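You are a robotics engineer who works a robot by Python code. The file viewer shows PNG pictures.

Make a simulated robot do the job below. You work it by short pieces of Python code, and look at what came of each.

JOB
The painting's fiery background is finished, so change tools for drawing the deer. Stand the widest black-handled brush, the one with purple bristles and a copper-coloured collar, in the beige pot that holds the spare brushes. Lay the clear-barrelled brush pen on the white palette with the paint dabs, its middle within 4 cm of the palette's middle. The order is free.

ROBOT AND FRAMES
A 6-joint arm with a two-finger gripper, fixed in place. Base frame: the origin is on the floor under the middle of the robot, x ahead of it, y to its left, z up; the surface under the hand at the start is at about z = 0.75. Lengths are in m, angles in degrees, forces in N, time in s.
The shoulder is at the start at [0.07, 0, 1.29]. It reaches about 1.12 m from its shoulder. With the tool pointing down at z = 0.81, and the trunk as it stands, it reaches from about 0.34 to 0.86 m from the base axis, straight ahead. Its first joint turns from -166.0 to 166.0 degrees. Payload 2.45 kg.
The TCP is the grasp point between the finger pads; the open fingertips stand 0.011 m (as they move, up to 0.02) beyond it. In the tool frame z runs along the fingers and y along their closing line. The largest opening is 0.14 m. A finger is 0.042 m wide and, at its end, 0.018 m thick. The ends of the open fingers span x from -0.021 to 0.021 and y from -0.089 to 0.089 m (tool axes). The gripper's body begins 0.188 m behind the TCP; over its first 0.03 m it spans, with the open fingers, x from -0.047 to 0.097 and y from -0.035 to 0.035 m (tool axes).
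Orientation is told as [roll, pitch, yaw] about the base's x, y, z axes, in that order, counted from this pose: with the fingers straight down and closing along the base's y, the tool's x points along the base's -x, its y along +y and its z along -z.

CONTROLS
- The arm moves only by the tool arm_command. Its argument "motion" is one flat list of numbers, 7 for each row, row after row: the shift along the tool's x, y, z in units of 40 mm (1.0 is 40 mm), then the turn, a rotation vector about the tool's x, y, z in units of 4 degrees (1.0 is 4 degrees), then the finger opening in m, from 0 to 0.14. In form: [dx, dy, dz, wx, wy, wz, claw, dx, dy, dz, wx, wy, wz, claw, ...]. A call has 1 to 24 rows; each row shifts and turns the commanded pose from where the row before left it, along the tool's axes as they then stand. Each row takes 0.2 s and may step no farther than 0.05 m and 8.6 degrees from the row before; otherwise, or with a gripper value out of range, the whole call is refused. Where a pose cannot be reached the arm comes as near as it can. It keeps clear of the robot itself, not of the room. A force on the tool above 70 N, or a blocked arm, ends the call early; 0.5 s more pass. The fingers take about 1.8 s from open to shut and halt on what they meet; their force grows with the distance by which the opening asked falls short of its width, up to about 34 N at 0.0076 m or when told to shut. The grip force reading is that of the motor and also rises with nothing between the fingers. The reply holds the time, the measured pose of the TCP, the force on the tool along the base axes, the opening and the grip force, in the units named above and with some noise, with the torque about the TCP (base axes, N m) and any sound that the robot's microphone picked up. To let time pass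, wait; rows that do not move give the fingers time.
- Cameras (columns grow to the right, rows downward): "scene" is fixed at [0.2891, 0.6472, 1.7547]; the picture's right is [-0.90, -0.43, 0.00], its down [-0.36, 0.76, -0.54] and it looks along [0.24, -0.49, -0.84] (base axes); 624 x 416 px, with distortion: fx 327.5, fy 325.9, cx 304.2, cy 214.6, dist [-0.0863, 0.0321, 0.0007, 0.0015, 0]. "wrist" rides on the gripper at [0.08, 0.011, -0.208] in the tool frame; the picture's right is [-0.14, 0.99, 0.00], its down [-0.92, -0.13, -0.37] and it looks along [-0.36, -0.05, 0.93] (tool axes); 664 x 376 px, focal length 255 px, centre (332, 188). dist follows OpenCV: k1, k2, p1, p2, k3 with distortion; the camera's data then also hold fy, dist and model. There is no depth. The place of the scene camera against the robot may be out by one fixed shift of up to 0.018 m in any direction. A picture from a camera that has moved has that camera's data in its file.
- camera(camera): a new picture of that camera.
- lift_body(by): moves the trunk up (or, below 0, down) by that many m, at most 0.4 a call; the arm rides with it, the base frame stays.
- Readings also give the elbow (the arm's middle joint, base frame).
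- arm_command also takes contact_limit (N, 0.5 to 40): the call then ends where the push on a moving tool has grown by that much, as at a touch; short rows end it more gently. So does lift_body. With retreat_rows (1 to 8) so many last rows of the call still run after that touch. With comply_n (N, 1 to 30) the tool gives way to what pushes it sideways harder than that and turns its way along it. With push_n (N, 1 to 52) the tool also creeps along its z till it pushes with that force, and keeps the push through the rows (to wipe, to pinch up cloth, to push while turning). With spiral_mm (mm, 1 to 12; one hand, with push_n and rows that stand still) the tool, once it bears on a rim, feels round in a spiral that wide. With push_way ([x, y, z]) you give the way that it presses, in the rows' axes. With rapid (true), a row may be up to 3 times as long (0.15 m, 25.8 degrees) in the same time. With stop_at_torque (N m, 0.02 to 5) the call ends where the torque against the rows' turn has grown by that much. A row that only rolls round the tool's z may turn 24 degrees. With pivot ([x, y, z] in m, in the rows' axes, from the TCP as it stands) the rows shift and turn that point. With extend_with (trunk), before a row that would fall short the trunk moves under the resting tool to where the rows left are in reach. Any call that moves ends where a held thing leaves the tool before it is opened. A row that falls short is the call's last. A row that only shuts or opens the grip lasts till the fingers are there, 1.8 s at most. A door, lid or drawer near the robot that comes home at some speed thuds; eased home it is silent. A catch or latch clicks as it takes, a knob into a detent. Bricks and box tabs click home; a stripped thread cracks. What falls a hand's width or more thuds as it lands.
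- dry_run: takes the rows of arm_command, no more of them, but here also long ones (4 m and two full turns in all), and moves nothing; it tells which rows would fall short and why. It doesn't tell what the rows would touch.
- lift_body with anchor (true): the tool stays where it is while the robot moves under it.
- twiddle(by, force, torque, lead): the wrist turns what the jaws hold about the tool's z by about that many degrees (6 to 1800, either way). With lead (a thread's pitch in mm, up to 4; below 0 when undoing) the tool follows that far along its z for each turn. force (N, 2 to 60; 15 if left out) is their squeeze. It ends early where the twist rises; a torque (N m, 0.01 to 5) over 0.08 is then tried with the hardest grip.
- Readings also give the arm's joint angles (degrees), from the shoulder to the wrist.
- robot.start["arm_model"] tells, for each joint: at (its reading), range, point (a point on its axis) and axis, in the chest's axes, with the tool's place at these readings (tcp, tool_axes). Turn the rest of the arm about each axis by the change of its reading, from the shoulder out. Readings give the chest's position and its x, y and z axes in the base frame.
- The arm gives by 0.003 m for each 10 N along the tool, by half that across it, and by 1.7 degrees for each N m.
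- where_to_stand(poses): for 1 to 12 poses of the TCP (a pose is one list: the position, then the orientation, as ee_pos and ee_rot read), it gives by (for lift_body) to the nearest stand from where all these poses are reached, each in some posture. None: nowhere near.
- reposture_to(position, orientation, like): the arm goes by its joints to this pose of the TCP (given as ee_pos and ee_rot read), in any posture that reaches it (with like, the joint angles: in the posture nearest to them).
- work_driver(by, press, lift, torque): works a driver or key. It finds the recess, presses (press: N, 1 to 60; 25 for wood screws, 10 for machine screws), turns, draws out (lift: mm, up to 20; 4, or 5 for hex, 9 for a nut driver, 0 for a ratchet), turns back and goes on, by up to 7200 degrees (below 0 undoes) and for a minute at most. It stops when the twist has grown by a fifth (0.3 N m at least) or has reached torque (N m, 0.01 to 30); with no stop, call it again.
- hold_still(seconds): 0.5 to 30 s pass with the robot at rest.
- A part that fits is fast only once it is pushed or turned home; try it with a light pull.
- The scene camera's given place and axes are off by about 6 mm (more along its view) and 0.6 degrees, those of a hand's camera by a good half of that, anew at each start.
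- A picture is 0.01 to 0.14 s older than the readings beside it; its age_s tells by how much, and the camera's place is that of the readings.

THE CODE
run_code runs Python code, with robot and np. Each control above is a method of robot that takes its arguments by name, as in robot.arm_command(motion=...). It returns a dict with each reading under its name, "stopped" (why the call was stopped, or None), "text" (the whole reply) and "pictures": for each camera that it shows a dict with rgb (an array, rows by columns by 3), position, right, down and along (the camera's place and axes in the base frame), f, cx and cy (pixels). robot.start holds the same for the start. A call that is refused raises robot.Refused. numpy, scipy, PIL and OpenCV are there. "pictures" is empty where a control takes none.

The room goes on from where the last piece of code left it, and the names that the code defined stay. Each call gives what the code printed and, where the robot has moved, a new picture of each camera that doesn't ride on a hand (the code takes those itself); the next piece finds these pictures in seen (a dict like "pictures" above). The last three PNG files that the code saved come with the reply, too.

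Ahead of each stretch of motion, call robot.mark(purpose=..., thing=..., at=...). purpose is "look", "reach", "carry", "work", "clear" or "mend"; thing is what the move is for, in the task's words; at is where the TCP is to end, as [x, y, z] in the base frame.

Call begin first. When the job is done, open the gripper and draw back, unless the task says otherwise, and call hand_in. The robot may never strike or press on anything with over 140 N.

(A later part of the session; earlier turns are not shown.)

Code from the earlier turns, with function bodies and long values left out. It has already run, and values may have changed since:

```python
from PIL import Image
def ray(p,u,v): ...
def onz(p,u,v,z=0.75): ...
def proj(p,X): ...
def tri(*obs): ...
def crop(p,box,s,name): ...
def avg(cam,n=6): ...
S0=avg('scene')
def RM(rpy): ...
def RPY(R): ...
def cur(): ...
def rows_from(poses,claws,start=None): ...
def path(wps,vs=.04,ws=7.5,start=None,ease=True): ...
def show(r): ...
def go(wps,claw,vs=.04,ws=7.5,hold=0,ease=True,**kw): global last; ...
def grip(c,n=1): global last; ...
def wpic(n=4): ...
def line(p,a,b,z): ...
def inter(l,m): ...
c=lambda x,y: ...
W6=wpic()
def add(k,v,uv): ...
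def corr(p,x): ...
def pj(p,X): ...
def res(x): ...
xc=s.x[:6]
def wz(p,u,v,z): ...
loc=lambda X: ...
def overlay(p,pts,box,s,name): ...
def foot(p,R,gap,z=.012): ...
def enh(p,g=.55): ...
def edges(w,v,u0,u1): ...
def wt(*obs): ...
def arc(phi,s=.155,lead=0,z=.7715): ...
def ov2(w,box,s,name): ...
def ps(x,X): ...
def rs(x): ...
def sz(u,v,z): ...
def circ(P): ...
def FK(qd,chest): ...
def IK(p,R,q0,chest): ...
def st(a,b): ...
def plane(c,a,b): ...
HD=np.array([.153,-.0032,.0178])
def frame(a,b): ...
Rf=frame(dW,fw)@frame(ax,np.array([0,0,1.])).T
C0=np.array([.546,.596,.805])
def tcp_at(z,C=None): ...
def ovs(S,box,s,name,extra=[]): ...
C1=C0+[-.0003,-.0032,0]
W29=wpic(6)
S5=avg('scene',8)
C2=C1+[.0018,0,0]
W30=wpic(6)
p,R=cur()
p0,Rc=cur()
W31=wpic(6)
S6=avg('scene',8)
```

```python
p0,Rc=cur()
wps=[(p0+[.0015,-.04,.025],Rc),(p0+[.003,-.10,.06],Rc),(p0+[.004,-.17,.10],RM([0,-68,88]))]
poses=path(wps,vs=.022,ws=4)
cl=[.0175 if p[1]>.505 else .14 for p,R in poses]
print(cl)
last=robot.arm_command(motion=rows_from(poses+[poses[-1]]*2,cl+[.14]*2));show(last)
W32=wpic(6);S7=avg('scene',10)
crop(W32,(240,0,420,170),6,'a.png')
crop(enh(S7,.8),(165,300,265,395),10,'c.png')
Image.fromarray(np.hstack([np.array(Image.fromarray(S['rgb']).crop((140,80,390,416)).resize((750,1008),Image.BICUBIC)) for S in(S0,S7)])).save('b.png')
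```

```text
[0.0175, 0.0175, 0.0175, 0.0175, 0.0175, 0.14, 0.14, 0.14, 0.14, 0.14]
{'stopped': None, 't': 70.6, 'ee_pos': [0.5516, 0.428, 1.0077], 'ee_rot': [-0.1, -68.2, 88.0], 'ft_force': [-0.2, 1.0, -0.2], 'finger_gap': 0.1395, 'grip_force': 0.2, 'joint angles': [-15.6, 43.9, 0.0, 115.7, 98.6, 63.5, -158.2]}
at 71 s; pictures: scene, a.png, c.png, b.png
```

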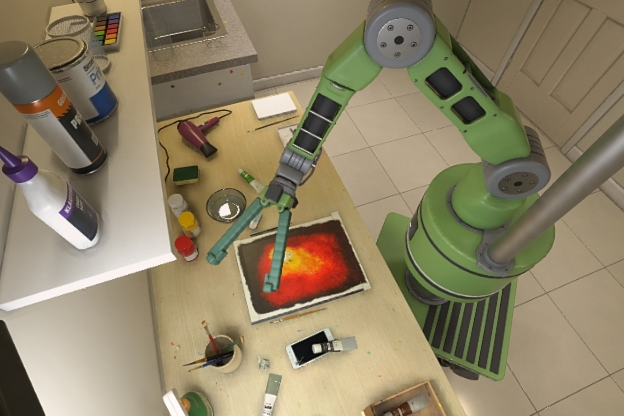

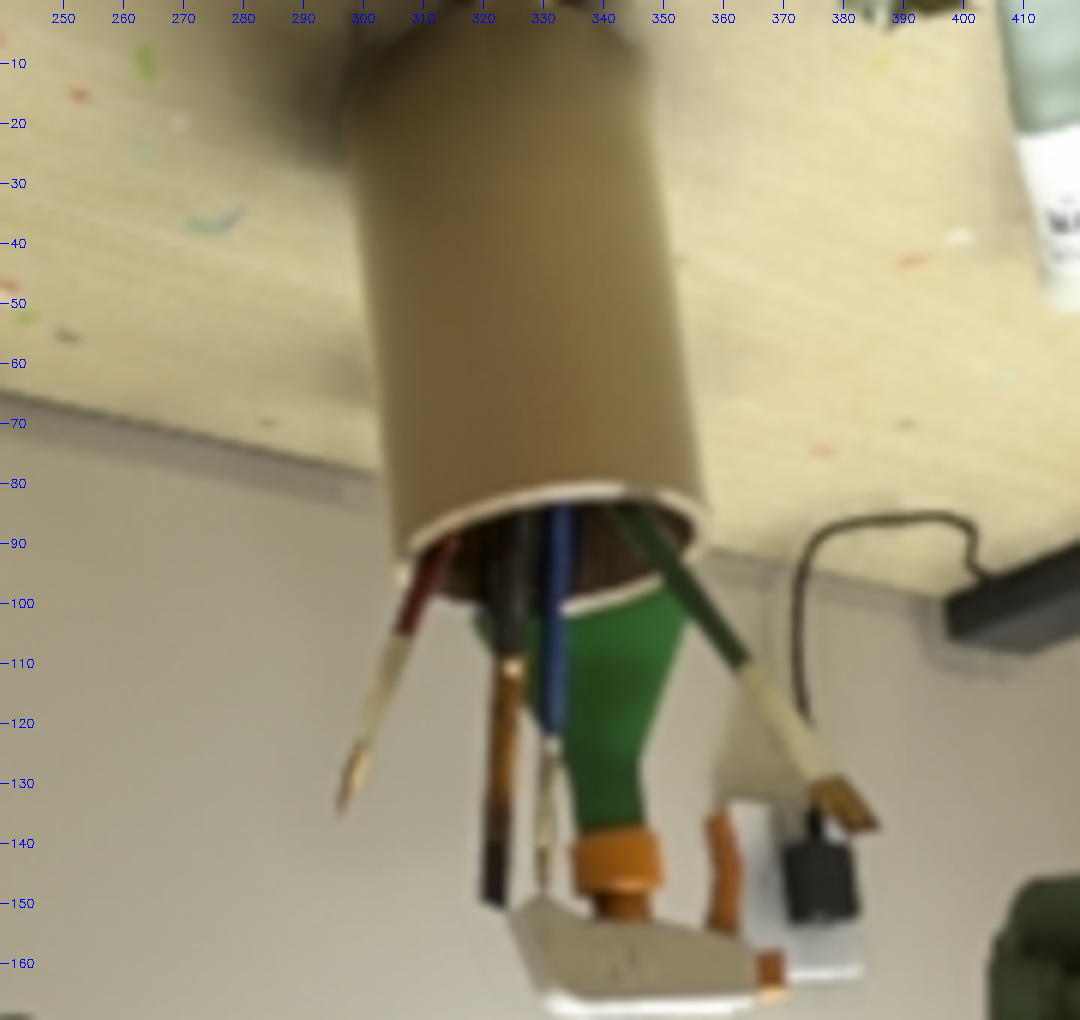

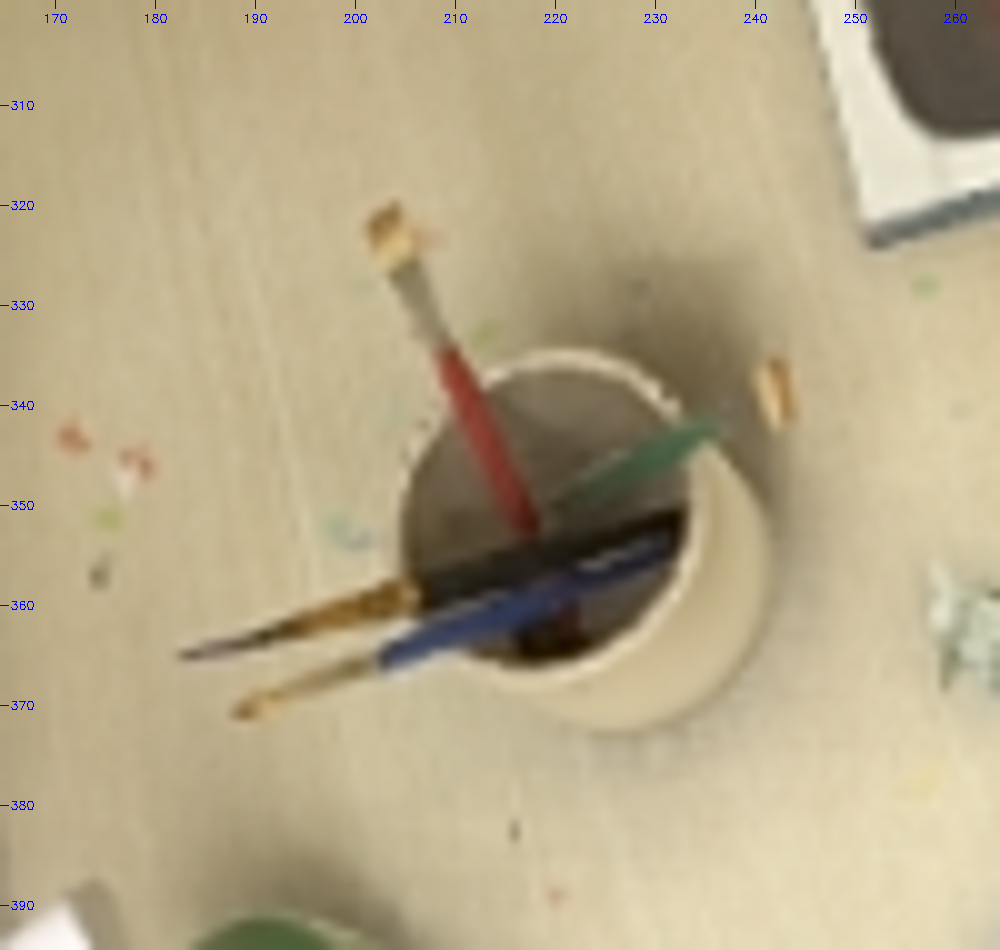

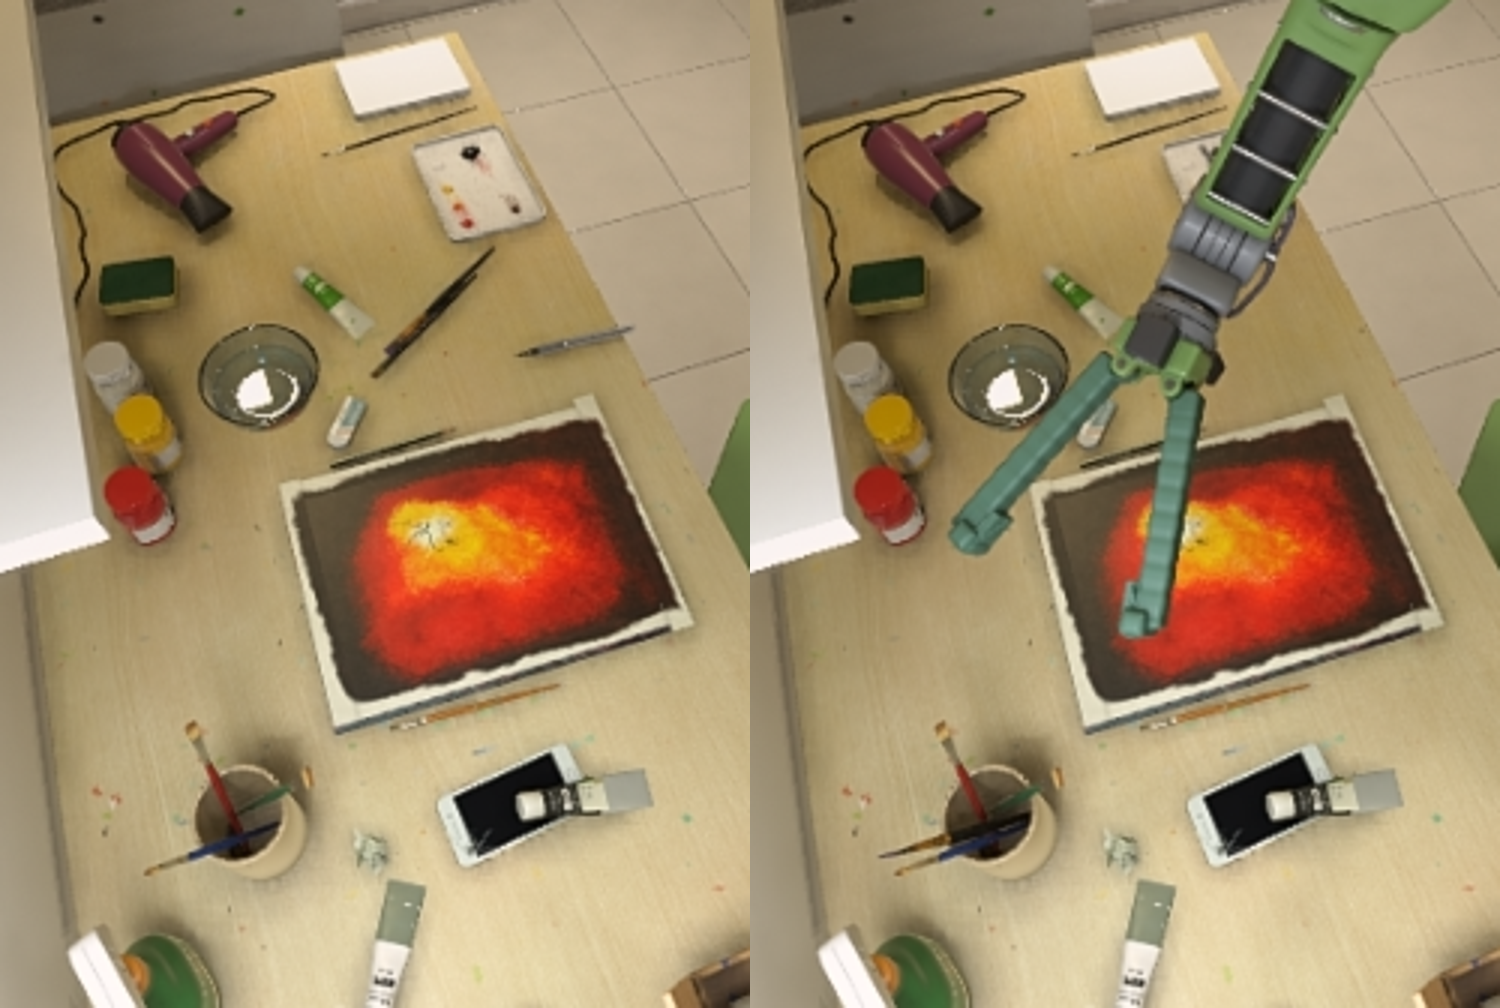

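```python
a=wz(W6,137.5,50.5,.761);b=wz(W6,299.5,102,.761)
print('pen',a,b,(a+b)/2)
cor=[wz(W6,*uv,.76) for uv in[(107,99),(286,177),(343,52)]]
print('palette mid',(cor[0]+cor[2])/2,'offset',np.linalg.norm(((a+b)/2-(cor[0]+cor[2])/2)[:2]))
a2=sz(289.5,128,.761);b2=sz(306.5,150.7,.761);print('later scene pen mid',(a2+b2)/2)
Wc=corr(W32,xc)
t1=st((182.3,365.2),(321.5,150.5));t2=st((205.7,358.7),(324.7,109.5));print(t1,t2)
d=t1[0]-t2[0];d/=np.linalg.norm(d);print('lean',np.degrees(np.arccos(d[2])),'handle end',t1[0]-.215*d)
```

```text
pen [ 0.8005 -0.3081  0.761 ] [ 0.6739 -0.2153  0.761 ] [ 0.7372 -0.2617  0.761 ]
palette mid [ 0.7371 -0.2626  0.76  ] offset 0.0008835981383944747
later scene pen mid [ 0.7388 -0.2624  0.761 ]
(array([0.5784, 0.6666, 0.9402]), [0.0004, 0.0004]) (array([0.5592, 0.6296, 0.8777]), [0.0014, 0.0014])
lean 33.722427536473454 handle end [0.5234 0.5607 0.7614]
at 71 s; pictures: none, as the robot has not moved
```

Request:
hand_in()

```text
Handed in.
```

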